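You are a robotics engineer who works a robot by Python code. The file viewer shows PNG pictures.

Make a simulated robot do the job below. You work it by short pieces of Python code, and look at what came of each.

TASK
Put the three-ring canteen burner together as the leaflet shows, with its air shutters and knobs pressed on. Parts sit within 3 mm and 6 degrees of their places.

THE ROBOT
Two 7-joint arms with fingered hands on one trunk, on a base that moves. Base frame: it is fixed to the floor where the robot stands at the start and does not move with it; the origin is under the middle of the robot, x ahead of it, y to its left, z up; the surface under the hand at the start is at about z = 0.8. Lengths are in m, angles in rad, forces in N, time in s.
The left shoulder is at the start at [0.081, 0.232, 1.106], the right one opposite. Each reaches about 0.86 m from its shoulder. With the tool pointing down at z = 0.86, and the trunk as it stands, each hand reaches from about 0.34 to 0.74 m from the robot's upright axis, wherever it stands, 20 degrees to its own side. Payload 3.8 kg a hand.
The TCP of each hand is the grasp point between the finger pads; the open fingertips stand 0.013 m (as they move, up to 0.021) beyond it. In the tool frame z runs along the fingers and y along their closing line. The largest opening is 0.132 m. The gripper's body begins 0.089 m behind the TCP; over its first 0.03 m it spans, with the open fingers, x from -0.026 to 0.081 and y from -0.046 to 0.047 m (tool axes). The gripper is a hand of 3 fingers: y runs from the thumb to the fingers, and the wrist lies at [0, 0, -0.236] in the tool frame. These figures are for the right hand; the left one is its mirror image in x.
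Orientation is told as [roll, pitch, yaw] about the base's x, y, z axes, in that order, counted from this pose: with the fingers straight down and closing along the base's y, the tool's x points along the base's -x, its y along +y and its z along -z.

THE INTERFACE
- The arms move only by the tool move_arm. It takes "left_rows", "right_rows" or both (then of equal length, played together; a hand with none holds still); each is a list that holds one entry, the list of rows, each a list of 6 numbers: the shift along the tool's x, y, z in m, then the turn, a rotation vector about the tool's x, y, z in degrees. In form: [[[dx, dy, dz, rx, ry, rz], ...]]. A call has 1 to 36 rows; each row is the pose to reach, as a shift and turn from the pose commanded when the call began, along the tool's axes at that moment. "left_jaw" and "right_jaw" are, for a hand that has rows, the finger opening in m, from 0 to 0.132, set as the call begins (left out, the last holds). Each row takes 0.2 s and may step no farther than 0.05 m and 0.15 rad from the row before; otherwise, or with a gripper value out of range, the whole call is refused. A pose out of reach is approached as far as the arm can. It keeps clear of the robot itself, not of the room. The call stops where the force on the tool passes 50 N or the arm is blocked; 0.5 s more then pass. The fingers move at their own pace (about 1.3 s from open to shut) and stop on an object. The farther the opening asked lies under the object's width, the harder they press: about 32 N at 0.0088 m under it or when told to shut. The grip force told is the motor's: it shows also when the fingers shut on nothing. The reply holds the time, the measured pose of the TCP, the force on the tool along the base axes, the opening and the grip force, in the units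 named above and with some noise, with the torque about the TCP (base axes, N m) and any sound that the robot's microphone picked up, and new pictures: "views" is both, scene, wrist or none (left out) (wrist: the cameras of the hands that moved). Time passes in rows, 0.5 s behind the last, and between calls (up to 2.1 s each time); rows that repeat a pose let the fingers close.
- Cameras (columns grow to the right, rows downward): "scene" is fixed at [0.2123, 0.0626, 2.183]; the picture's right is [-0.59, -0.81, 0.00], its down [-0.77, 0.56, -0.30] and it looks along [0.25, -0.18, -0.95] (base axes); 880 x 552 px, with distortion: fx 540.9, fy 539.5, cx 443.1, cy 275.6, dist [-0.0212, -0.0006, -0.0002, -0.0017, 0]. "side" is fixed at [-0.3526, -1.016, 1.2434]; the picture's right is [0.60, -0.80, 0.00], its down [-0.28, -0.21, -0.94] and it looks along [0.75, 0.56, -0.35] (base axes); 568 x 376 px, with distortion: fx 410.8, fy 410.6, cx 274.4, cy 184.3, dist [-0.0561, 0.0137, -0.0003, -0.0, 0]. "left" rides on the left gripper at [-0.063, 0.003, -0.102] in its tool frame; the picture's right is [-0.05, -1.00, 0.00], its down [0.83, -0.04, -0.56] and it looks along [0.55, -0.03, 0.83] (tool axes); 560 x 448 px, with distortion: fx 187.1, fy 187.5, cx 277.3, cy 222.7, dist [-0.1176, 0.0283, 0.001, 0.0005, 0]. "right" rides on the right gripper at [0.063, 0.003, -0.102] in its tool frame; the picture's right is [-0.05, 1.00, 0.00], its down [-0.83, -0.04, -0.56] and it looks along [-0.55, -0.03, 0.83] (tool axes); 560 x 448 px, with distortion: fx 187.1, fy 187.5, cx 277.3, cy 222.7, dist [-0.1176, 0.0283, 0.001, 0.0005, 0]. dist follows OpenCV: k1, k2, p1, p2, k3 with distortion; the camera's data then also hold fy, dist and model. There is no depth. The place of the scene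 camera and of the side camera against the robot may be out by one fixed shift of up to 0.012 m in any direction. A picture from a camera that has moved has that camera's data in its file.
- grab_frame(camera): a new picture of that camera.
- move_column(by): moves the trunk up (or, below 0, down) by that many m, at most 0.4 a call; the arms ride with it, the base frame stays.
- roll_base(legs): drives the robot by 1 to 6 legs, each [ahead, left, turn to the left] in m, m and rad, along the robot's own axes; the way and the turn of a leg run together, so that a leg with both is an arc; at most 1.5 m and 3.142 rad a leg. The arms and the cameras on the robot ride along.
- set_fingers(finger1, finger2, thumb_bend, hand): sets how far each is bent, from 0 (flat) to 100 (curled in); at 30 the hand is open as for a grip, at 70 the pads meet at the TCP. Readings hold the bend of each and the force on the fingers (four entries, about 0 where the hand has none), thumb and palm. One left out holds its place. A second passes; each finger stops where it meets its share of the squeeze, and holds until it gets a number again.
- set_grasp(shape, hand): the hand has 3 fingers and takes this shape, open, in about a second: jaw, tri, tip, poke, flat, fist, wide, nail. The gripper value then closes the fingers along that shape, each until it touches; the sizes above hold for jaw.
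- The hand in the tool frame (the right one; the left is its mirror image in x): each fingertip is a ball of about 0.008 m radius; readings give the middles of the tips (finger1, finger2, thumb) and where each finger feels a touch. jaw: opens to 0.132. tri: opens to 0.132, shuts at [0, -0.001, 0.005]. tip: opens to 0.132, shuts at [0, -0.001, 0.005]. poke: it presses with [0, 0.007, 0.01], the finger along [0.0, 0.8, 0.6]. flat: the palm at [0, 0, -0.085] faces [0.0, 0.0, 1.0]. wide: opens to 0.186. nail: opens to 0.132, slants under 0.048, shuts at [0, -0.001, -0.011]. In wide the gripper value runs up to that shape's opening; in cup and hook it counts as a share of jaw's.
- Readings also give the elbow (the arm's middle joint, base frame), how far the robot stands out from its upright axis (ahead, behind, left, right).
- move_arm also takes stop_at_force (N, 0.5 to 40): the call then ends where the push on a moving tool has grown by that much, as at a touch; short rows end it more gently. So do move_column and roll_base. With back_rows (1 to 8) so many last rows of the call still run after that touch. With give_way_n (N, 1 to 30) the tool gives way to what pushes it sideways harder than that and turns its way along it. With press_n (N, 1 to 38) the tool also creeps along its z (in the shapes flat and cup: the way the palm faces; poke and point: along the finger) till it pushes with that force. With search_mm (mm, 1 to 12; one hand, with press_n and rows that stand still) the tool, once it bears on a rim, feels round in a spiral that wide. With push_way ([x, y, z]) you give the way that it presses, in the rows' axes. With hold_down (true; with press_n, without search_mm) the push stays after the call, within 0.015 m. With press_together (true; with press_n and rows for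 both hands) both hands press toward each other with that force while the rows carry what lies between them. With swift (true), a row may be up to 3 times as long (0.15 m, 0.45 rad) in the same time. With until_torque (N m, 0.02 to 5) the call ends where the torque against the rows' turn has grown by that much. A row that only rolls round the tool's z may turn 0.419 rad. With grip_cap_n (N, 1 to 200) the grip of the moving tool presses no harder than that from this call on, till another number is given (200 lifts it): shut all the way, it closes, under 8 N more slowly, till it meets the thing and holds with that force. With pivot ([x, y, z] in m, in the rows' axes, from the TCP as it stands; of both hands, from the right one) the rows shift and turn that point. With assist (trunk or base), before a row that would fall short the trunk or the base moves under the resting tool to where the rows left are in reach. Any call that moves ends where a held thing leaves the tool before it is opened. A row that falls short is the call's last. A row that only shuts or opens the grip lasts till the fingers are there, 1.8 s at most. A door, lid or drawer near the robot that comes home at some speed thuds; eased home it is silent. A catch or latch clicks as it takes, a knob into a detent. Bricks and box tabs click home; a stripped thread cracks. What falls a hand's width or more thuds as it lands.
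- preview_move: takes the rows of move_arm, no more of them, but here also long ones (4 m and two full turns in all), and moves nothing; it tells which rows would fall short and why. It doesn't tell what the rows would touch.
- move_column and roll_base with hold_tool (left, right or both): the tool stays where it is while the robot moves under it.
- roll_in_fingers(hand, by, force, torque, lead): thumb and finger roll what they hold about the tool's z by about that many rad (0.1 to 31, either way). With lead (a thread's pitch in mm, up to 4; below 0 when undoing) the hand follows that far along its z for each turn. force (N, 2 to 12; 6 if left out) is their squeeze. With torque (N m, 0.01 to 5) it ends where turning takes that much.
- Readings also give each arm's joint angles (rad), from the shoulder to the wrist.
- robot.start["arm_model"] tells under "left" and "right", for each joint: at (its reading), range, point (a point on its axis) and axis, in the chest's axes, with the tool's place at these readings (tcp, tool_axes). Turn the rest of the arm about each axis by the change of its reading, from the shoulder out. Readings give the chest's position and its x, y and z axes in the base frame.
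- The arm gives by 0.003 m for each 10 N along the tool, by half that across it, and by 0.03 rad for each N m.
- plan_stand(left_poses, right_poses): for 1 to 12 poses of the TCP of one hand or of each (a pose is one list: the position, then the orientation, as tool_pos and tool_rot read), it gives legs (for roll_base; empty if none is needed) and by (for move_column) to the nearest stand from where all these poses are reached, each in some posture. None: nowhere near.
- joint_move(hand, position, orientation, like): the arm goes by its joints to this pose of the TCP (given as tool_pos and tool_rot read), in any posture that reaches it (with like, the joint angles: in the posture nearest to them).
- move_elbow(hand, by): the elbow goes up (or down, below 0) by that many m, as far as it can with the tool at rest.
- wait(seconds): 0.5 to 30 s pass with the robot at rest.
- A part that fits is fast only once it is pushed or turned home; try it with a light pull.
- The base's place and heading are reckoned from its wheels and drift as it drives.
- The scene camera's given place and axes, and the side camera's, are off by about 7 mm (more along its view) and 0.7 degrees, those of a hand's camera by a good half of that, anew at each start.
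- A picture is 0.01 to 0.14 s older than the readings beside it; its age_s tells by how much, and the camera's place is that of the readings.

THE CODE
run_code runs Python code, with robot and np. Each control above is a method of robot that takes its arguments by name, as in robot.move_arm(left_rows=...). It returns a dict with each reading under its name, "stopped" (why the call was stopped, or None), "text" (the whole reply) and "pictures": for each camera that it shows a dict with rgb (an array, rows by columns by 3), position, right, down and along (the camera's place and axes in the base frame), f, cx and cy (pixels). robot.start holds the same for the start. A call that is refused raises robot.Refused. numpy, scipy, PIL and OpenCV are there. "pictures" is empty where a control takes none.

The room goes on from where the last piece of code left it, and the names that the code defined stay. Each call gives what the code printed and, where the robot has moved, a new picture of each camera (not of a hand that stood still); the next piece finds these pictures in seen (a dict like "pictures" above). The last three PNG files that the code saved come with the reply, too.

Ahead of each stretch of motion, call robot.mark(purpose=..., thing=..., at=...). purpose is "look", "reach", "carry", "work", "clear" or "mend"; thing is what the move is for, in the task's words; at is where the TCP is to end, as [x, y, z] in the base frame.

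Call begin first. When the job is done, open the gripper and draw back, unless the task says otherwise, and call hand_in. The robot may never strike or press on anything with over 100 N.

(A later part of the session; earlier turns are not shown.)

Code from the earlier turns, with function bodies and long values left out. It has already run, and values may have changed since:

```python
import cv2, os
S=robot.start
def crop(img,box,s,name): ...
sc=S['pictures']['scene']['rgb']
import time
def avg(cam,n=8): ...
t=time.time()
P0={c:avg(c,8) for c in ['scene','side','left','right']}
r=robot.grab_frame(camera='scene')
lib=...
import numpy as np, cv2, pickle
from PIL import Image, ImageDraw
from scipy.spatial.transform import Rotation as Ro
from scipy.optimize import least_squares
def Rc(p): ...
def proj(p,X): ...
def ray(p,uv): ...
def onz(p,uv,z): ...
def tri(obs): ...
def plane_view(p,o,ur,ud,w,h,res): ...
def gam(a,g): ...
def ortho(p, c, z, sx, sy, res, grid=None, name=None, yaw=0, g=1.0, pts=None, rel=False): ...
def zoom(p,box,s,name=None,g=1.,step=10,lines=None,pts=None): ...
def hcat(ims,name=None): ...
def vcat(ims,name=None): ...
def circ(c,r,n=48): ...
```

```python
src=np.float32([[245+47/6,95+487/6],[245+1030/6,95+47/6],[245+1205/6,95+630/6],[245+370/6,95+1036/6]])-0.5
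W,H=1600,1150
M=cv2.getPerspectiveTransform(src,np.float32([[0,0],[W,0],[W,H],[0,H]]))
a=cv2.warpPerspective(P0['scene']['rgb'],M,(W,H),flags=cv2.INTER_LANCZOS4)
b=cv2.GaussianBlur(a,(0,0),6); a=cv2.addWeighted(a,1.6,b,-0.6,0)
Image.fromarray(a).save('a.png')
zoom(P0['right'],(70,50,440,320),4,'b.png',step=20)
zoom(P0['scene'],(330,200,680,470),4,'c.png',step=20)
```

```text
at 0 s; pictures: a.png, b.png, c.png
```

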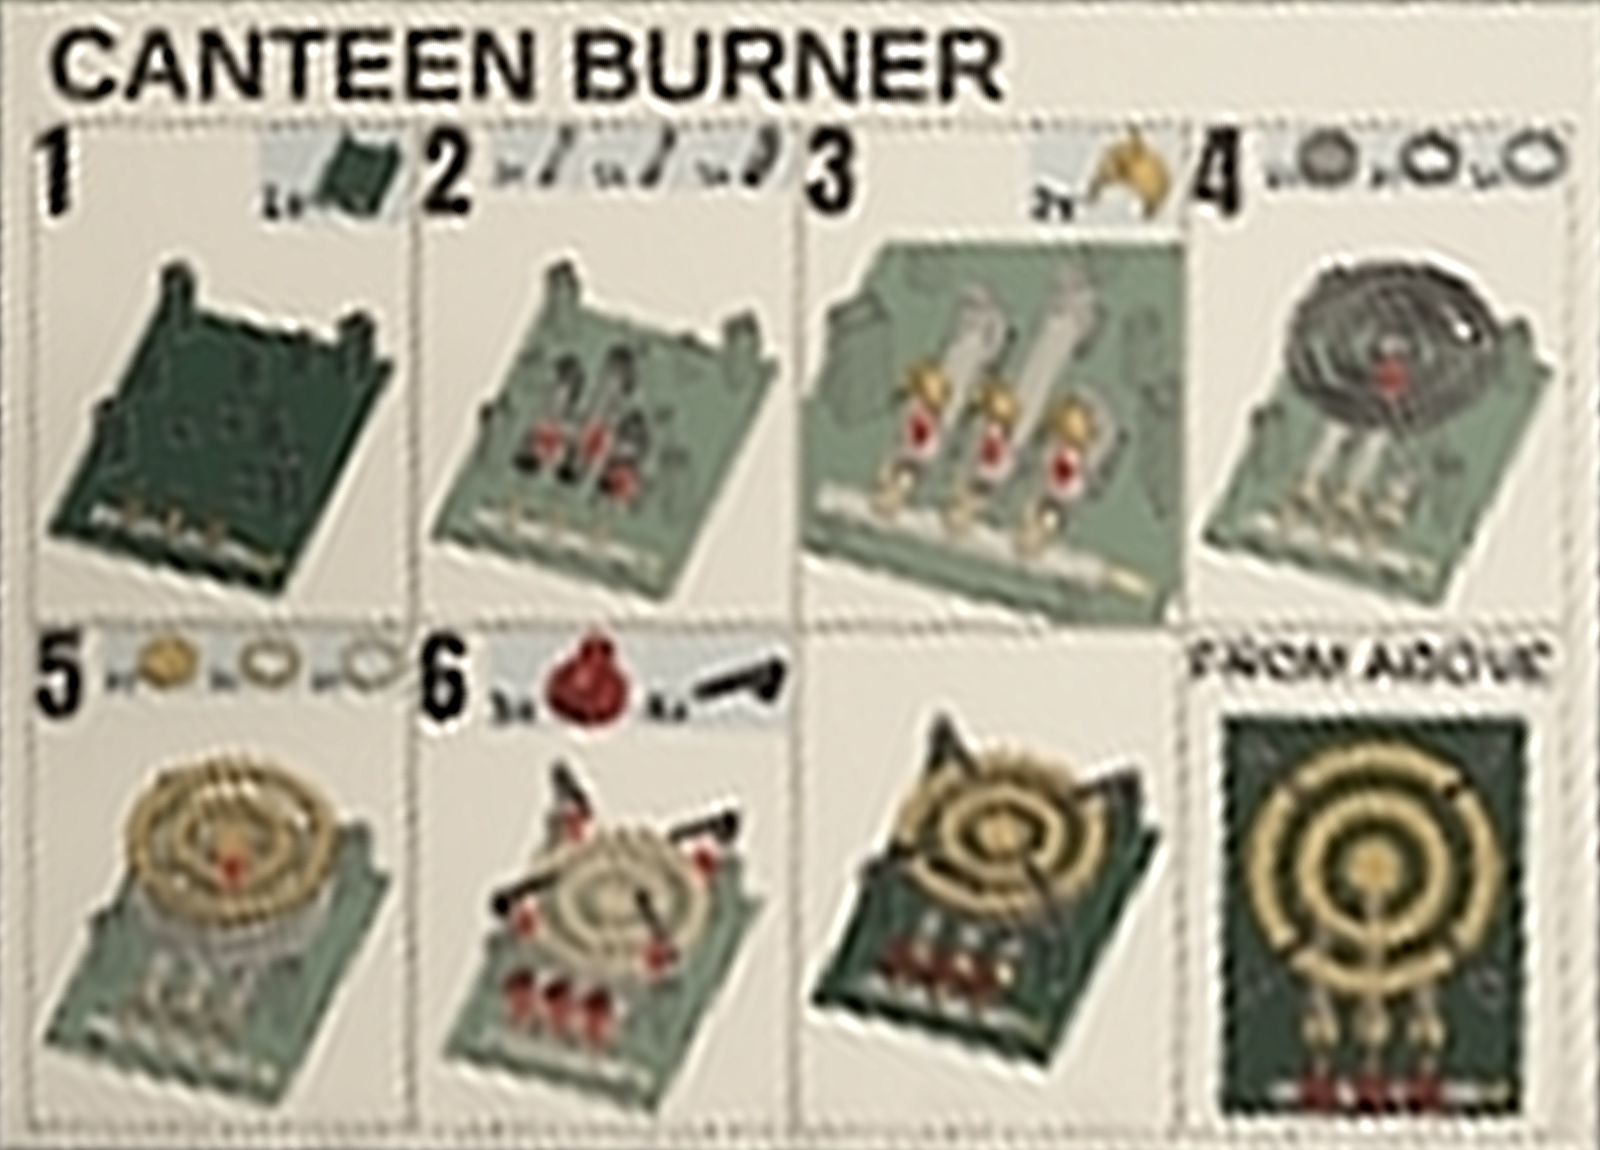

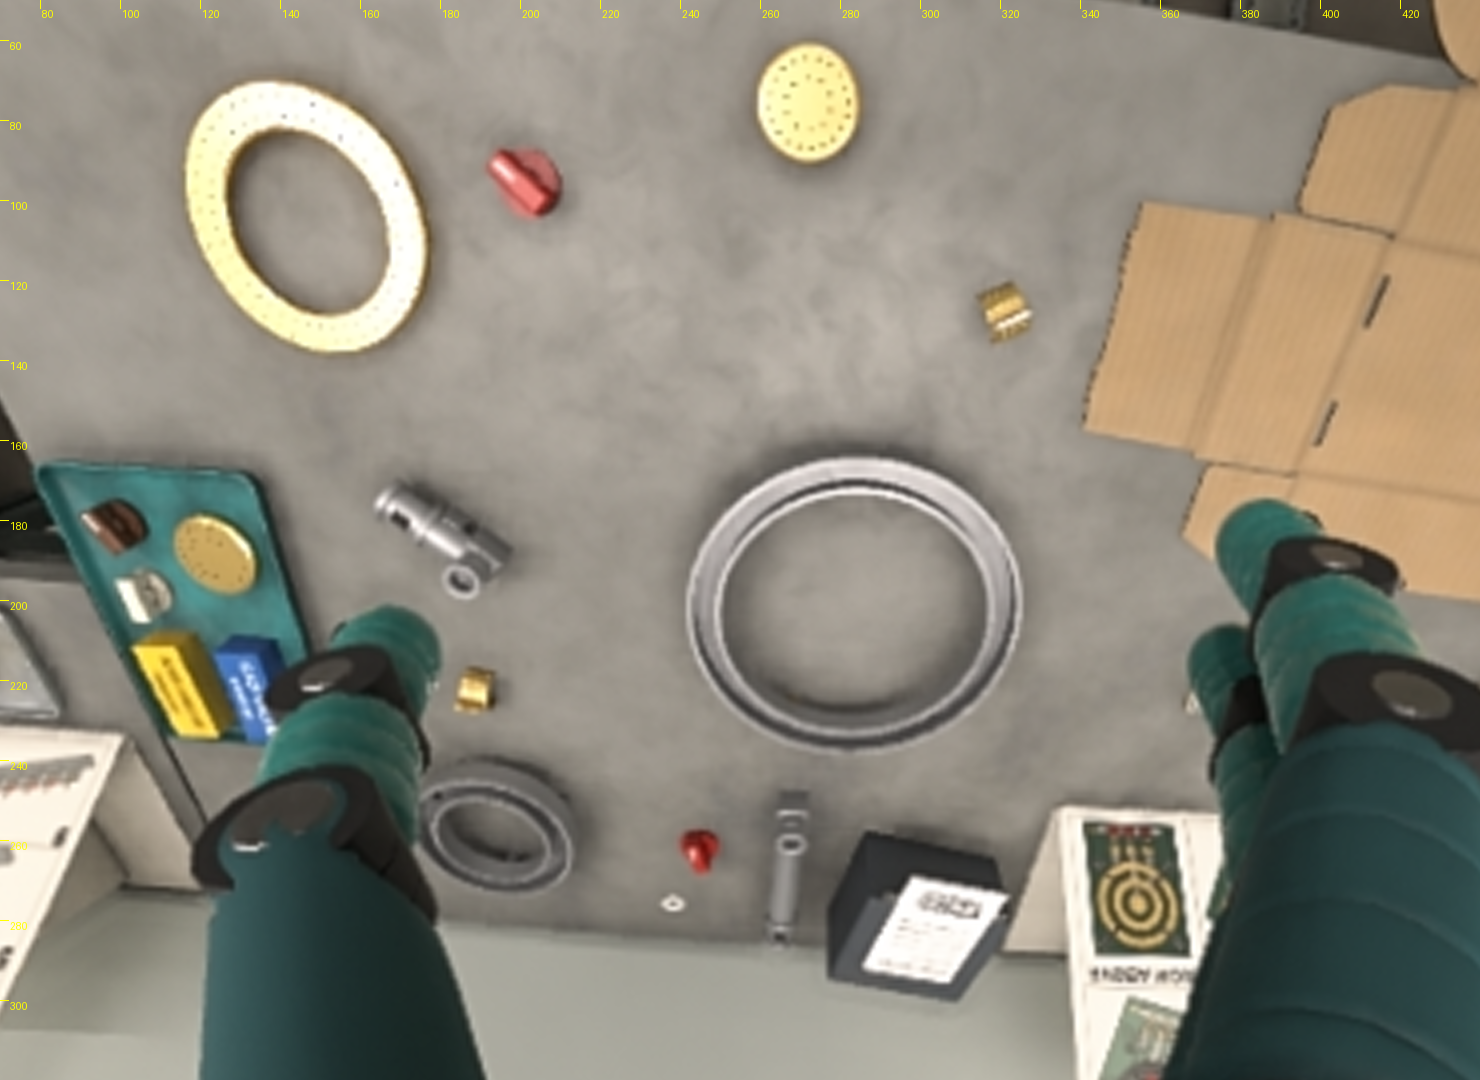

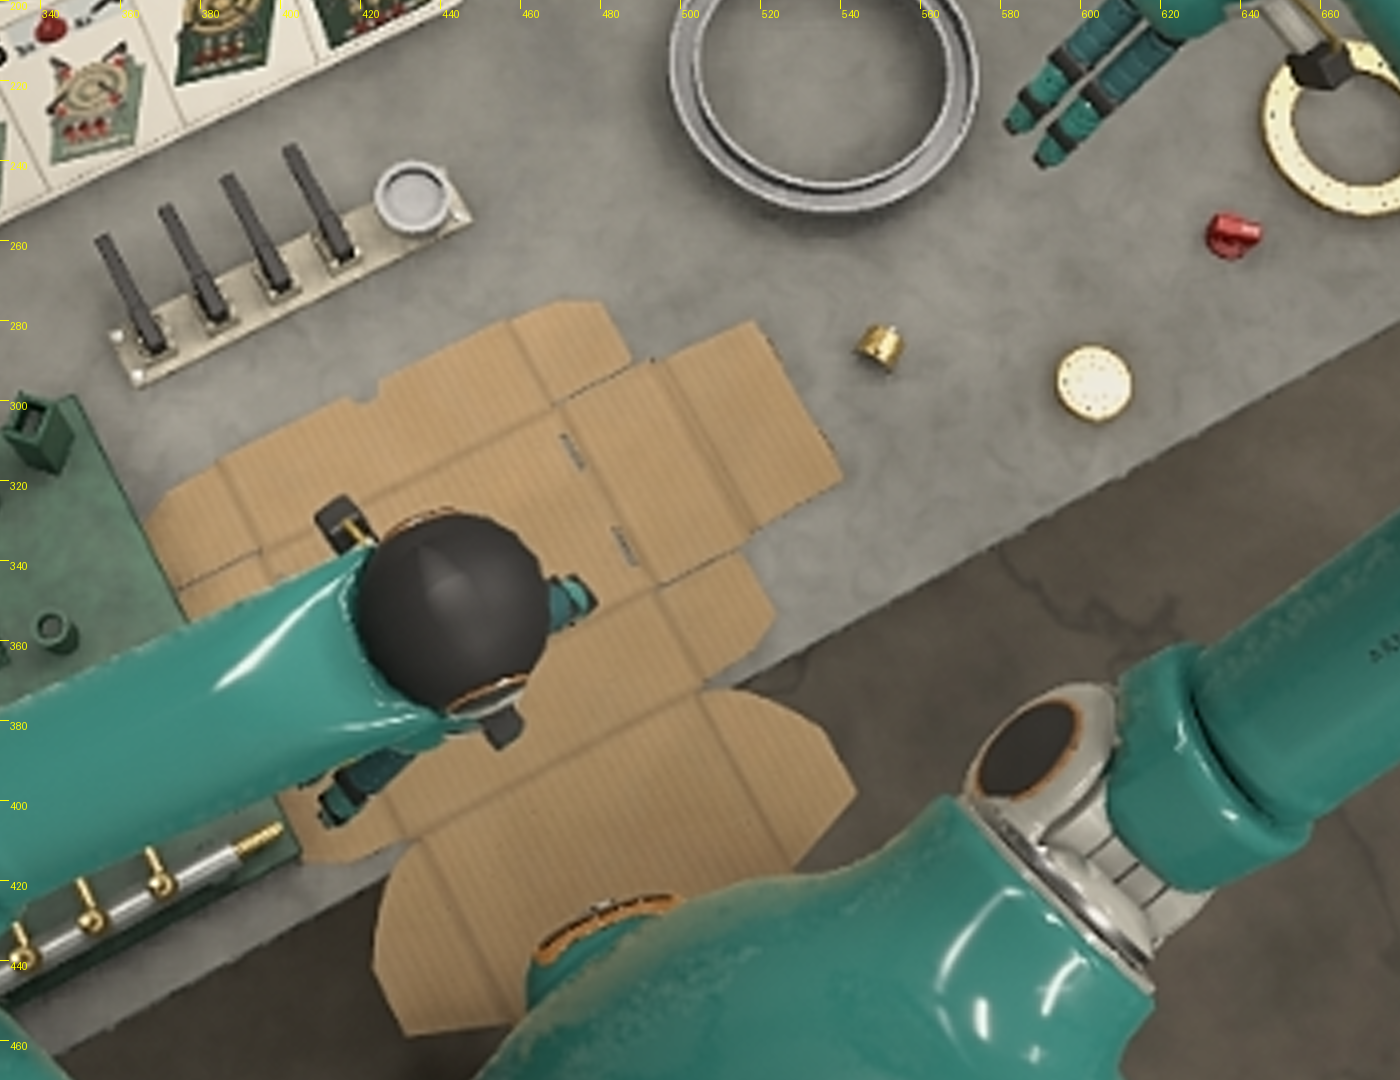

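```python
for i in range(4):
    r=robot.grab_frame(camera='right'); p=r['pictures']['right']; print(p['position'],p['along'],p['right'],[k for k in r.keys()][:8])
print([m for m in dir(robot) if not m.startswith('_')])
def ps(l=None,r=None):
    kw={}
    if l: kw['left_poses']=l
    if r: kw['right_poses']=r
    o=robot.plan_stand(**kw); return o['text']
print(ps(r=[[0.76,-0.56,0.82,0,0,0]]))
print(ps(r=[[0.70,-0.79,0.82,0,0,0]]))
print(ps(r=[[0.5,0.19,0.86,0,0,0]]))
print(ps(r=[[0.5,0.19,0.86,0,0,0],[0.76,-0.56,0.82,0,0,0]]))
print(ps(r=[[0.5,0.19,0.86,0,0,0],[0.70,-0.79,0.82,0,0,0]]))
print(ps(l=[[0.72,0.19,0.82,0,0,1.2],[0.735,0.40,0.82,0,0,0],[0.35,0.22,0.86,0,0,0]]))
print(ps(l=[[0.72,0.19,0.82,0,0,1.2],[0.735,0.40,0.82,0,0,0],[0.35,0.22,0.86,0,0,0]],r=[[0.5,0.19,0.86,0,0,0],[0.76,-0.56,0.82,0,0,0]]))
```

```text
[ 0.2921 -0.4999  1.2422] [ 0.5548 -0.0298 -0.8314] [ 0.0513  0.9986 -0.0016] ['stopped', 'text', 'taken', 'pictures']
[ 0.2921 -0.4999  1.2422] [ 0.5548 -0.0298 -0.8314] [ 0.0513  0.9986 -0.0016] ['stopped', 'text', 'taken', 'pictures']
[ 0.2921 -0.4999  1.2422] [ 0.5548 -0.0298 -0.8314] [ 0.0513  0.9986 -0.0016] ['stopped', 'text', 'taken', 'pictures']
[ 0.2921 -0.4999  1.2422] [ 0.5548 -0.0298 -0.8314] [ 0.0513  0.9986 -0.0016] ['stopped', 'text', 'taken', 'pictures']
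['Refused', 'start']
legs: [[0.075, -0.3, 0.0], [0.0, 0.0, 0.524]]
by: 0.0
legs: [[0.075, -0.525, 0.0], [0.0, 0.0, 0.262]]
by: 0.0
legs: [[0.075, 0.15, 0.0]]
by: 0.0
legs: [[0.075, -0.3, 0.0], [0.0, 0.0, 1.047]]
by: 0.0
legs: [[0.075, -0.3, 0.0], [0.0, 0.0, 1.047]]
by: 0.0
legs: [[0.15, 0.3, 0.0], [0.0, 0.0, -0.262]]
by: -0.1
legs: None
by: None
at 0 s; pictures: scene, side
```

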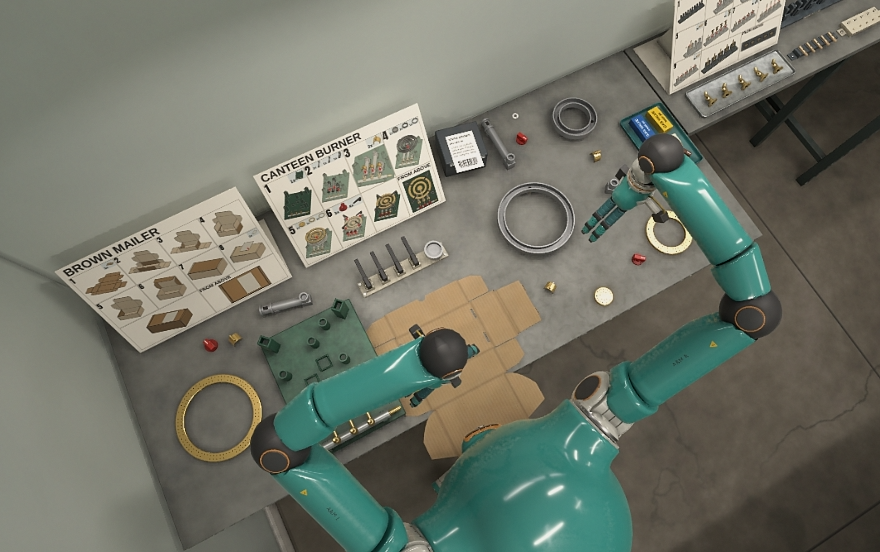

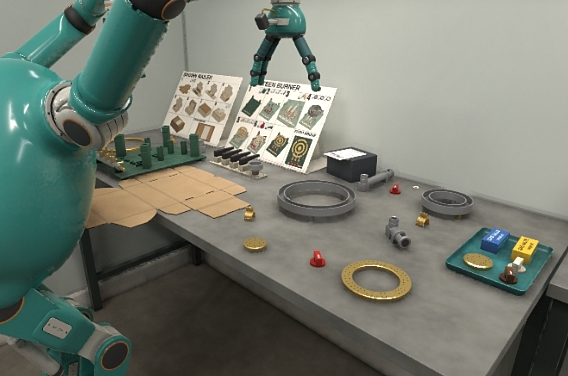

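```python
def ony(p,uv,y):
    v=ray(p,uv); t=(y-p['position'][1])/v[...,1]; return p['position']+v*np.asarray(t)[...,None]
sd=P0['side']
for uv in [(96,160),(95,190),(86,225),(70,260),(45,287),(75,310),(115,355),(132,350)]:
    print(uv,ony(sd,uv,0.0),ony(sd,uv,-0.08))
zoom(sd,(0,0,300,376),3.5,'a.png',step=20,g=0.7)
zoom(P0['left'],(180,140,400,320),6,'b.png',step=20,g=0.7)
zoom(P0['right'],(300,0,480,100),6,'c.png',step=20,g=0.7)
```

```text
(96, 160) [0.2068 0.     0.9197] [ 0.1627 -0.08    0.9452]
(95, 190) [0.1902 0.     0.8376] [ 0.1475 -0.08    0.8696]
(86, 225) [0.1477 0.     0.7475] [ 0.1083 -0.08    0.7866]
(70, 260) [0.0859 0.     0.666 ] [ 0.0514 -0.08    0.7115]
(45, 287) [0.008  0.     0.6214] [-0.0204 -0.08    0.6703]
(75, 310) [0.0706 0.     0.5103] [ 0.0373 -0.08    0.568 ]
(115, 355) [0.1618 0.     0.2795] [ 0.1213 -0.08    0.3554]
(132, 350) [0.2228 0.     0.2558] [ 0.1774 -0.08    0.3336]
at 0 s; pictures: a.png, b.png, c.png
```

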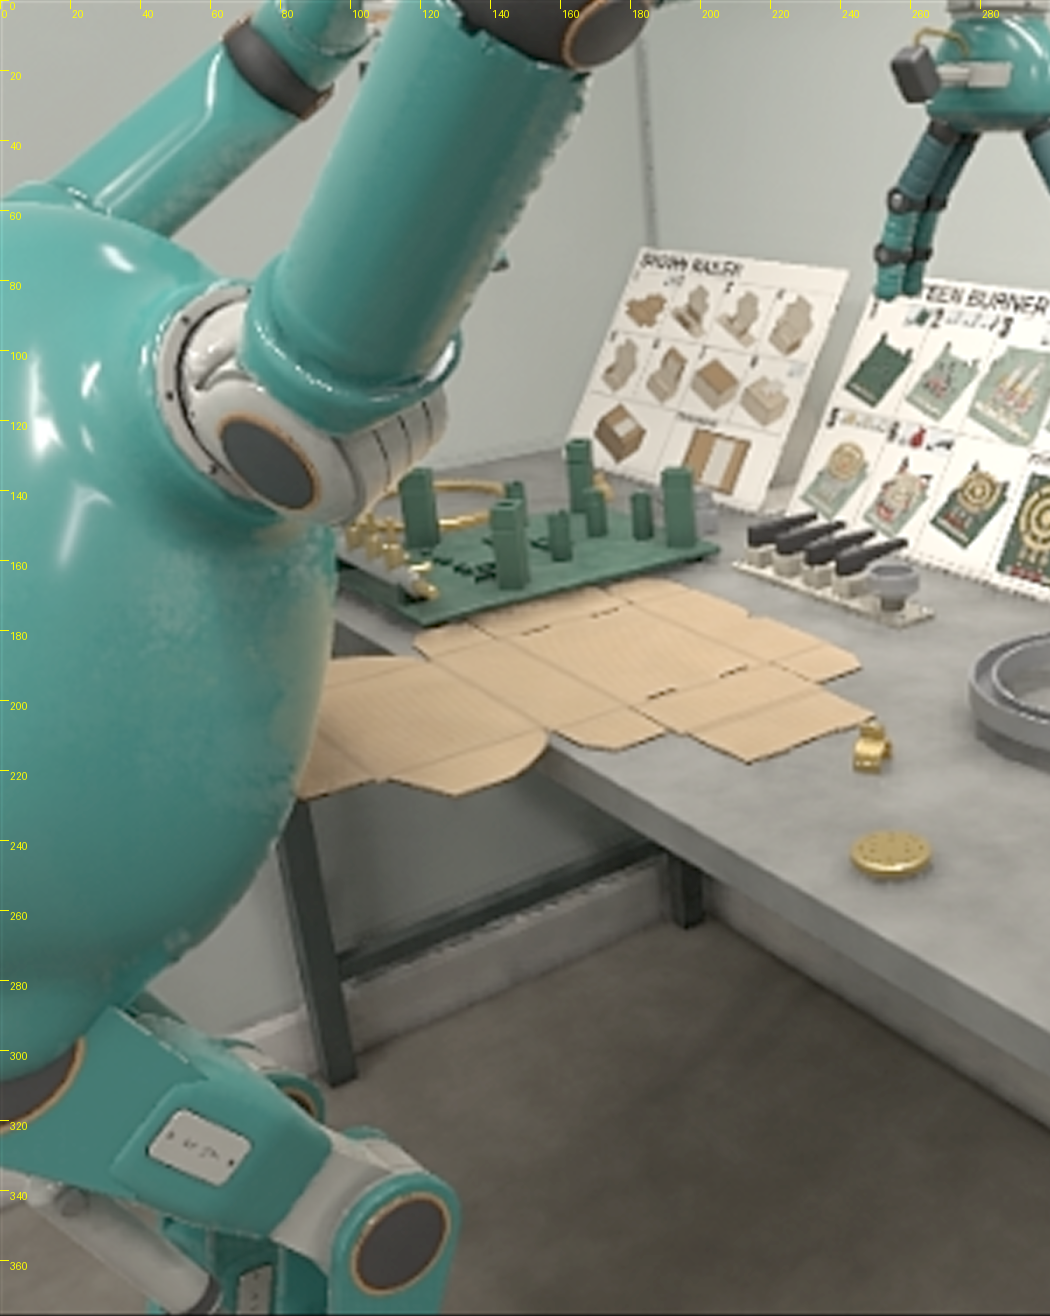

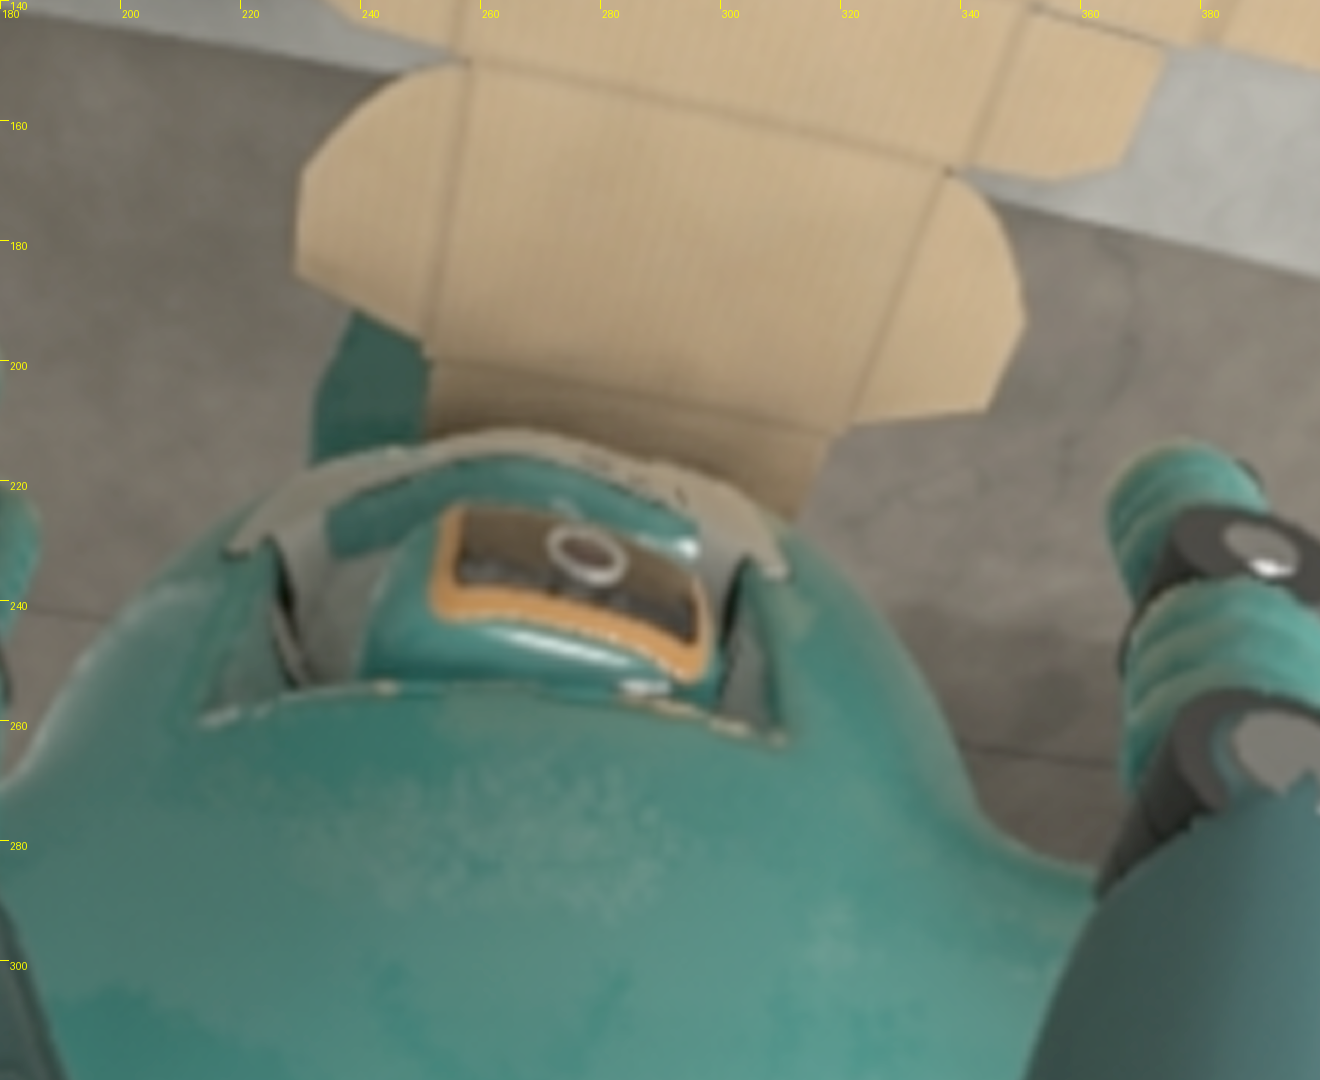

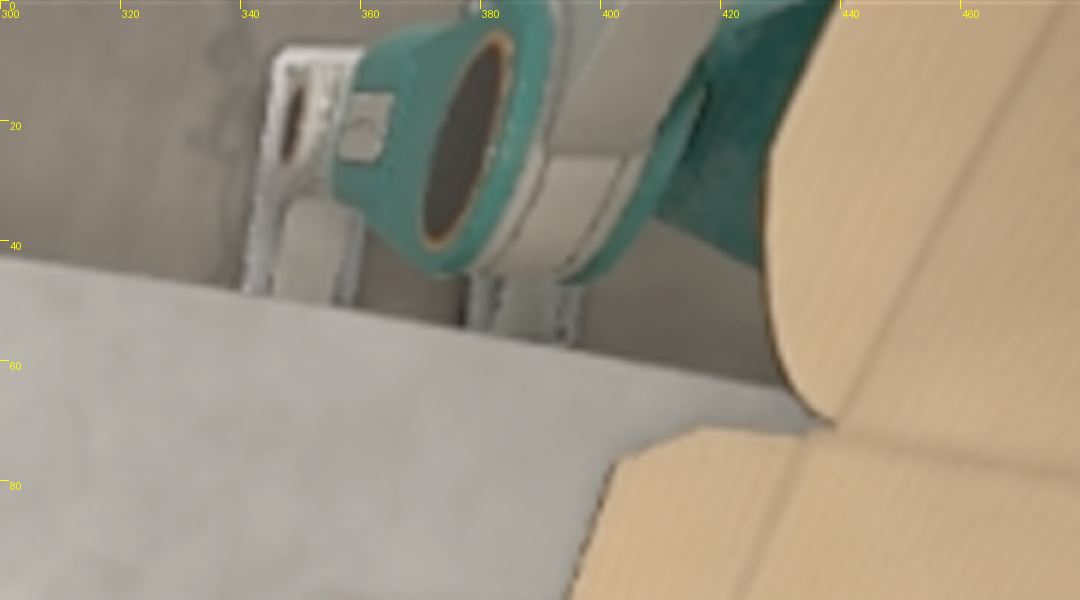

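```python
zoom(P0['left'],(110,0,470,220),4.4,'a.png',step=20)
zoom(P0['side'],(85,115,285,245),8,'b.png',step=10)
zoom(P0['scene'],(250,285,430,460),7,'c.png',step=10,g=0.8)
```

```text
at 0 s; pictures: a.png, b.png, c.png
```

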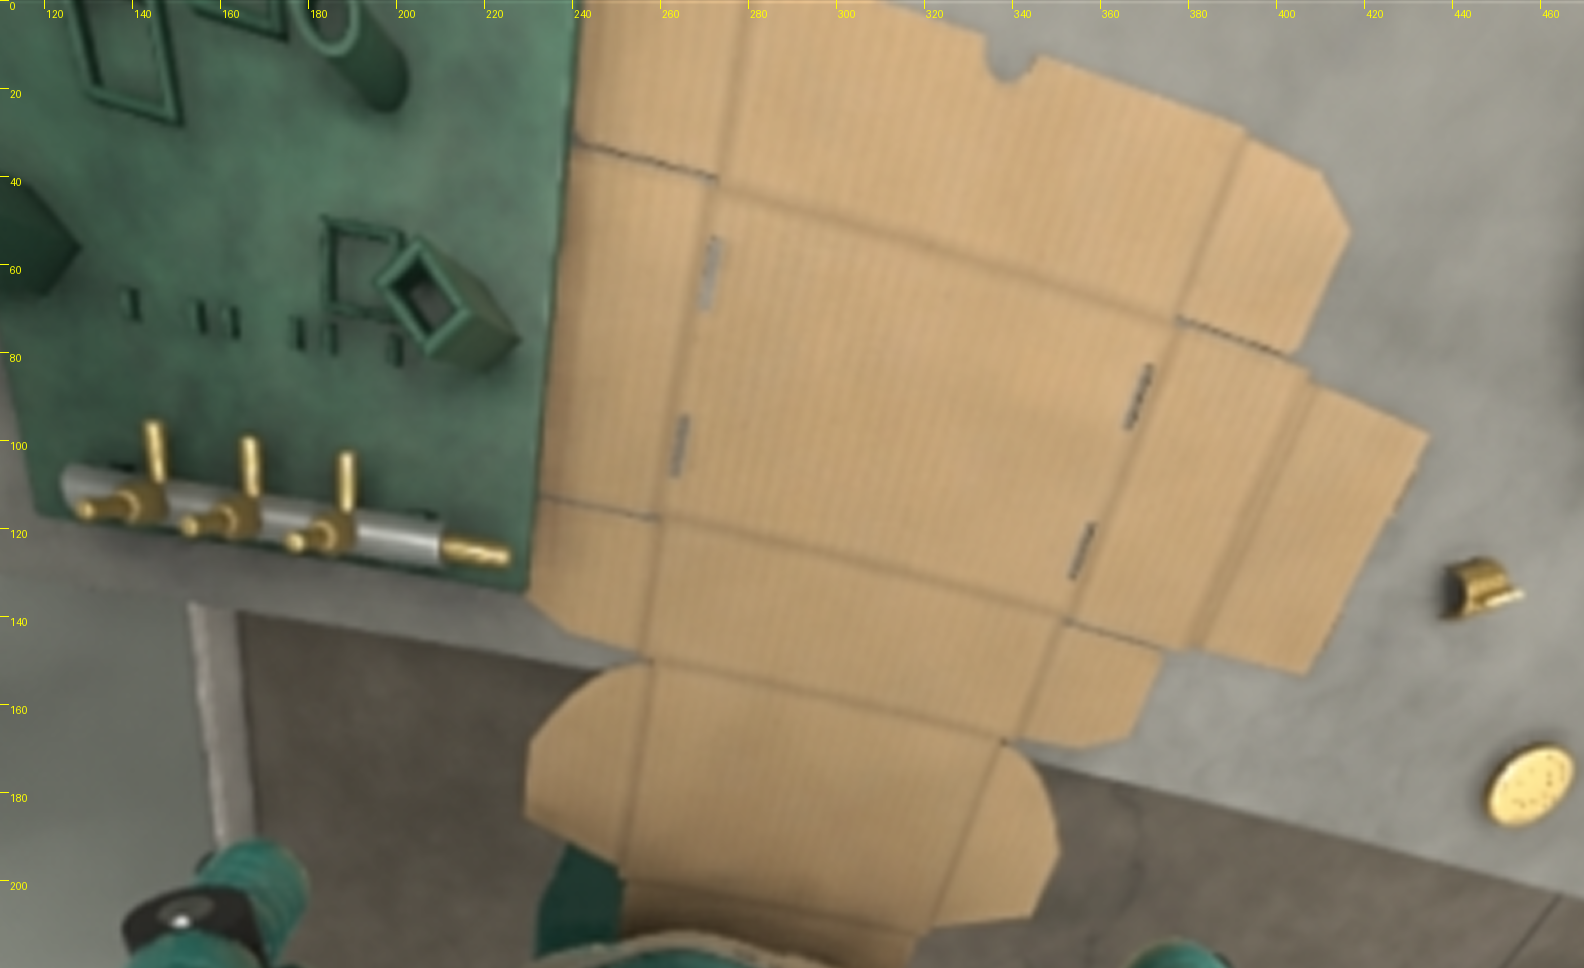

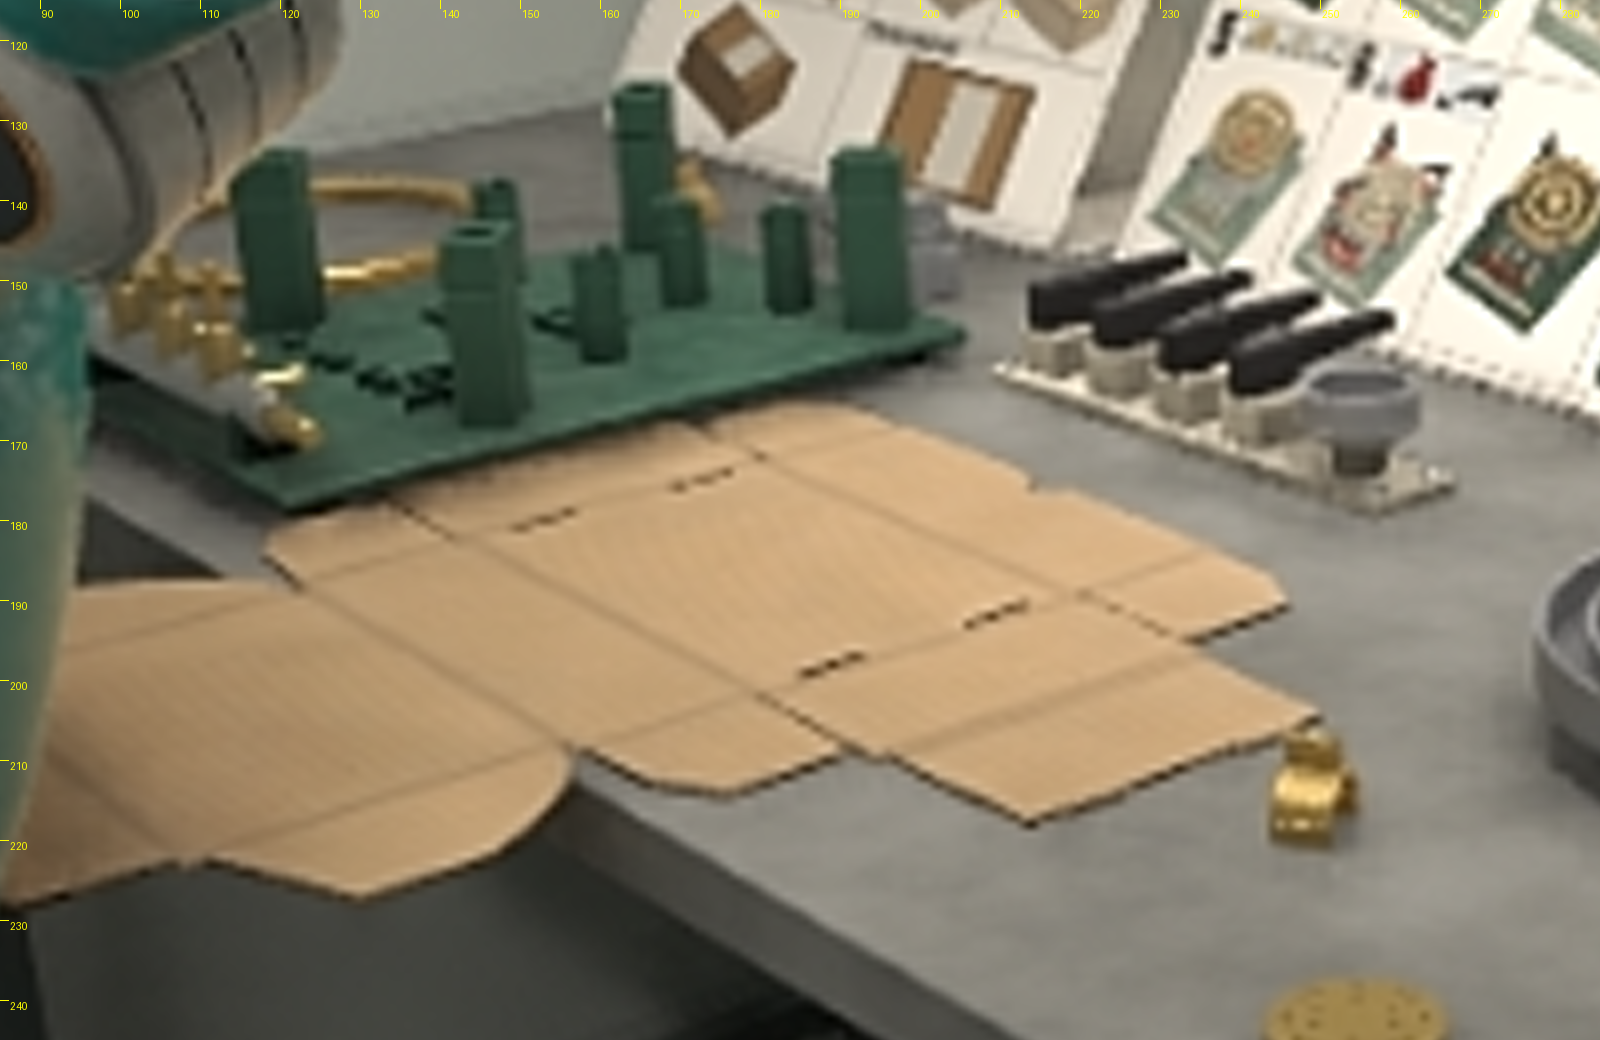

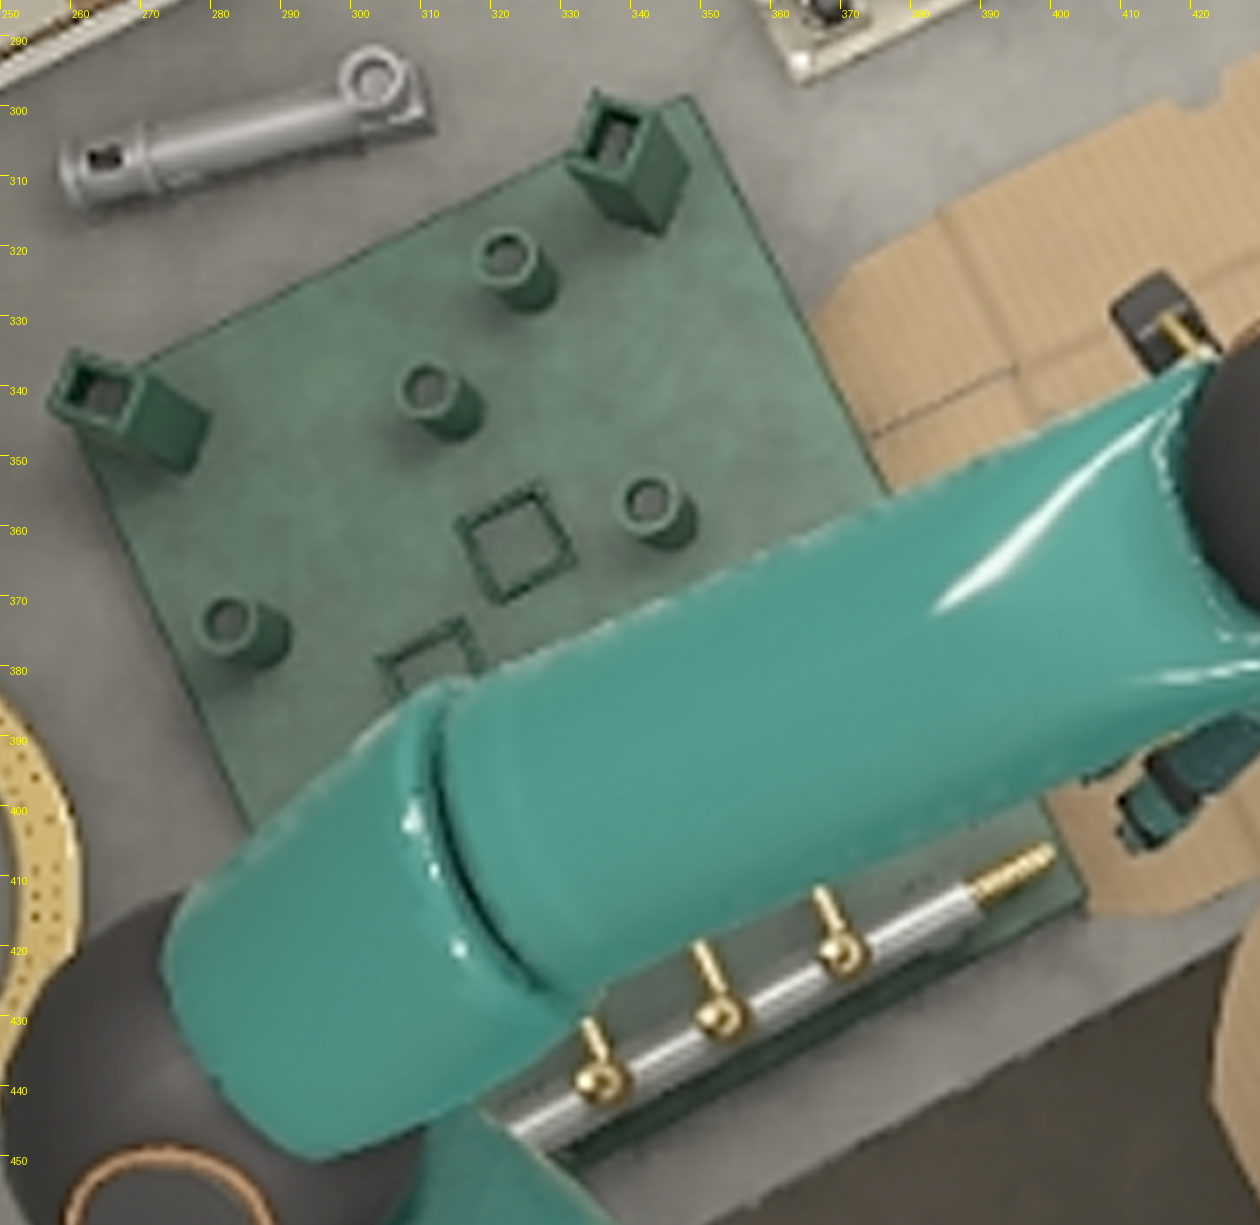

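```python
L=lambda X,Y:(110+X/4.4,Y/4.4); D=lambda X,Y:(85+X/8,115+Y/8); C=lambda X,Y:(250+X/7,285+Y/7); C2=lambda X,Y:(330+X/4,200+Y/4); Rr=lambda X,Y:(70+X/4,50+Y/4)
D2=lambda X,Y:(230+X/5-0.4,130+Y/5-0.4); C3=lambda X,Y:(460+X/5-0.4,80+Y/5-0.4)
obs={
'cA':dict(scene=C2(753,320),right=Rr(1083,428),left=L(1430,433),side=D(1325,712)),
'cB':dict(scene=C2(843,480),right=Rr(1143,202),left=L(1308,675),side=D(1030,820)),
's1':dict(scene=C2(572,451),right=Rr(1326,424),left=L(1139,397),side=D(996,614)),
's2':dict(scene=C2(625,546),right=Rr(1377,302),left=L(1083,551),side=D(831,665)),
'cC':dict(scene=C2(601,302),right=Rr(1183,538),left=L(1351,231),side=D(1291,602)),
'cD':dict(scene=C2(857,793),left=L(1032,917),side=D(360,893)),
'cE':dict(scene=C2(408,1035),left=L(525,817)),
'cF':dict(scene=C2(262,550),left=L(718,178),side=D(765,458)),
'cap':dict(scene=C2(1095,383),right=Rr(808,102),left=L(1531,786),side=D2(125,568)),
'wash':dict(scene=C3(277,179),right=Rr(672,903),side=D2(928,286)),
'st':dict(scene=C3(770,513),right=Rr(461,582),side=D2(818,437)),
'lt':dict(scene=C3(253,384),right=Rr(791,844),side=D2(670,227)),
'pc':dict(scene=C(1086,905),left=L(528,588),side=D(288,500)),
'pfr':dict(scene=C(690,96),side=D(968,330)),
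'v3':dict(scene=C(842,953),left=L(295,543),side=D(210,270)),
'v2':dict(scene=C(720,1016),left=L(190,526),side=D(161,256)),
'v1':dict(scene=C(599,1080),left=L(86,510)),
'n3':dict(scene=C(820,888),left=L(346,453),side=D(303,372)),
'rp1':dict(scene=C(647,501),left=L(325,14),side=D(596,253)),
'rp2':dict(scene=C(506,256),side=D(785,205)),
'rp3':dict(scene=C(426,389),side=D(680,200)),
'rp4':dict(scene=C(227,623),side=D(494,184)),
'sq1':dict(scene=C(614,136),side=D(866,153)),
'sq2':dict(scene=C(98,390),side=D(641,90)),
'sq3':dict(left=L(423,297),side=D(478,229)),
'ring':dict(scene=C3(383,688),right=Rr(855,590),side=D2(434,315)),
'cb':dict(scene=C2(411,197),side=D(1360,377)),
}
del obs['ring']
def adj(p,d):
    q=dict(p); R=Ro.from_rotvec(d[3:6]).as_matrix(); A=Rc(p)@R.T
    q['position']=p['position']+d[:3]; q['right'],q['down'],q['along']=A; return q
cams=['scene','side','left','right']; names=list(obs)
X0=np.array([tri([(P0[c],uv) for c,uv in obs[n].items()])[0] for n in names])
flat=[names.index(n) for n in ['cA','cB','s1','s2','cC','cF']]
def res(v):
    d=v[:24].reshape(4,6); X=v[25:].reshape(-1,3); Q={c:adj(P0[c],d[i]) for i,c in enumerate(cams)}
    o=[(proj(Q[c],X[i])-uv)/0.35 for i,n in enumerate(names) for c,uv in obs[n].items()]
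    o+=[d[0,:3]/0.012,d[1,:3]/0.012,d[:2,3:].ravel()/0.012,d[2:,:3].ravel()/0.003,d[2:,3:].ravel()/0.006,(X[flat,2]-v[24])/0.0005]
    return np.concatenate(o)
s=least_squares(res,np.r_[np.zeros(24),0.8,X0.ravel()],loss='soft_l1')
d=s.x[:24].reshape(4,6); print(d,s.x[24]); X=s.x[25:].reshape(-1,3)
Q0={c:adj(P0[c],d[i]) for i,c in enumerate(cams)}; DC={c:d[i] for i,c in enumerate(cams)}
for i,n in enumerate(names): print(n,X[i],[ (c,np.round(proj(Q0[c],X[i])-uv,1).tolist()) for c,uv in obs[n].items()])
for uv in [(96,160),(95,190),(86,225),(70,260),(45,287)]:
    print(uv,ony(Q0['side'],uv,0.0),ony(Q0['side'],uv,-0.06),ony(Q0['side'],uv,-0.1))
ortho(Q0['scene'],(0.5,-0.1),0.8,0.9,1.7,0.0011,0.05,'a.png')
```

```text
[[-0.0037  0.0098 -0.0085 -0.0087  0.0162 -0.0064]
 [-0.0128 -0.0015  0.0003 -0.0015  0.0073  0.0041]
 [ 0.0005 -0.0007  0.0004 -0.0059 -0.0071  0.0001]
 [ 0.0003  0.0003  0.0001  0.0034 -0.0009  0.0021]] 0.7983086420674076
cA [ 0.4109 -0.3538  0.7981] [('scene', [0.1, -0.1]), ('right', [0.1, 0.3]), ('left', [0.2, 0.1]), ('side', [-0.4, 0.0])]
cB [ 0.291  -0.3346  0.7983] [('scene', [0.5, -0.5]), ('right', [0.1, -0.0]), ('left', [-0.4, -0.1]), ('side', [0.0, -0.0])]
s1 [ 0.4097 -0.2016  0.7983] [('scene', [0.3, 0.3]), ('right', [0.1, 0.1]), ('left', [-0.1, -0.0]), ('side', [0.3, -0.1])]
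s2 [ 0.3398 -0.1906  0.7985] [('scene', [-0.0, 0.3]), ('right', [-0.1, -0.0]), ('left', [-0.1, -0.0]), ('side', [0.4, 0.1])]
cC [ 0.4808 -0.2794  0.7983] [('scene', [0.1, -0.1]), ('right', [0.0, -0.5]), ('left', [0.1, -0.2]), ('side', [-0.3, 0.0])]
cD [ 0.1304 -0.2122  0.8005] [('scene', [-0.1, -0.0]), ('left', [-0.1, 0.2]), ('side', [0.1, 0.0])]
cE [0.1802 0.0978 0.7985] [('scene', [0.0, -0.0]), ('left', [-0.0, -0.0])]
cF [ 0.476  -0.001   0.7984] [('scene', [0.0, 0.0]), ('left', [-0.1, 0.1]), ('side', [0.5, 0.0])]
cap [ 0.2425 -0.5072  0.8038] [('scene', [-0.4, 0.1]), ('right', [-0.2, 0.0]), ('left', [0.1, 0.1]), ('side', [-0.1, -0.0])]
wash [ 0.8155 -0.667   0.7935] [('scene', [0.0, -0.0]), ('right', [0.0, -0.0]), ('side', [-0.0, 0.0])]
st [ 0.4692 -0.7293  0.8428] [('scene', [-0.0, -0.0]), ('right', [0.1, -0.2]), ('side', [0.1, -0.1])]
lt [ 0.6989 -0.5478  0.8398] [('scene', [-0.0, 0.2]), ('right', [-0.0, 0.1]), ('side', [0.1, -0.0])]
pc [0.3067 0.0864 0.8101] [('scene', [0.3, -1.9]), ('left', [-0.7, 0.0]), ('side', [-0.2, 0.2])]
pfr [0.6303 0.0395 0.8082] [('scene', [0.0, -0.1]), ('side', [-0.1, 0.0])]
v3 [0.3333 0.1626 0.8854] [('scene', [-0.2, 0.0]), ('left', [0.2, 0.0]), ('side', [-0.1, -0.1])]
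v2 [0.3399 0.2068 0.8836] [('scene', [-0.4, 0.4]), ('left', [0.4, 0.0]), ('side', [0.3, -0.4])]
v1 [0.3465 0.2481 0.8879] [('scene', [-0.1, -0.1]), ('left', [0.0, 0.1])]
n3 [0.3654 0.1576 0.8344] [('scene', [-0.5, -2.2]), ('left', [0.1, 0.4]), ('side', [-0.1, 0.1])]
rp1 [0.4985 0.1324 0.8586] [('scene', [1.0, 0.9]), ('left', [0.0, -0.3]), ('side', [-0.4, 0.2])]
rp2 [0.6034 0.1256 0.8595] [('scene', [-0.0, 0.1]), ('side', [0.1, -0.0])]
rp3 [0.5802 0.1735 0.8592] [('scene', [-0.0, -0.2]), ('side', [-0.2, 0.1])]
rp4 [0.5513 0.2723 0.8583] [('scene', [0.0, 0.0]), ('side', [0.0, -0.0])]
sq1 [0.6076 0.0712 0.8911] [('scene', [-0.0, 0.2]), ('side', [0.4, -0.1])]
sq2 [0.6364 0.262  0.8894] [('scene', [0.0, 0.2]), ('side', [0.4, -0.1])]
sq3 [0.4161 0.0979 0.8939] [('left', [0.1, -0.1]), ('side', [-0.3, 0.0])]
cb [ 0.6038 -0.2121  0.8399] [('scene', [0.0, -0.3]), ('side', [-0.4, 0.1])]
(96, 160) [0.1873 0.     0.9145] [ 0.1548 -0.06    0.9339] [ 0.133  -0.1     0.9469]
(95, 190) [0.1703 0.     0.8325] [ 0.1387 -0.06    0.8568] [ 0.1176 -0.1     0.8729]
(86, 225) [0.1272 0.     0.7426] [ 0.0982 -0.06    0.7721] [ 0.0788 -0.1     0.7918]
(70, 260) [0.065  0.     0.6613] [ 0.0396 -0.06    0.6957] [ 0.0227 -0.1     0.7186]
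(45, 287) [-0.0131  0.      0.6169] [-0.0339 -0.06    0.6539] [-0.0478 -0.1     0.6785]
at 0 s; pictures: a.png
```

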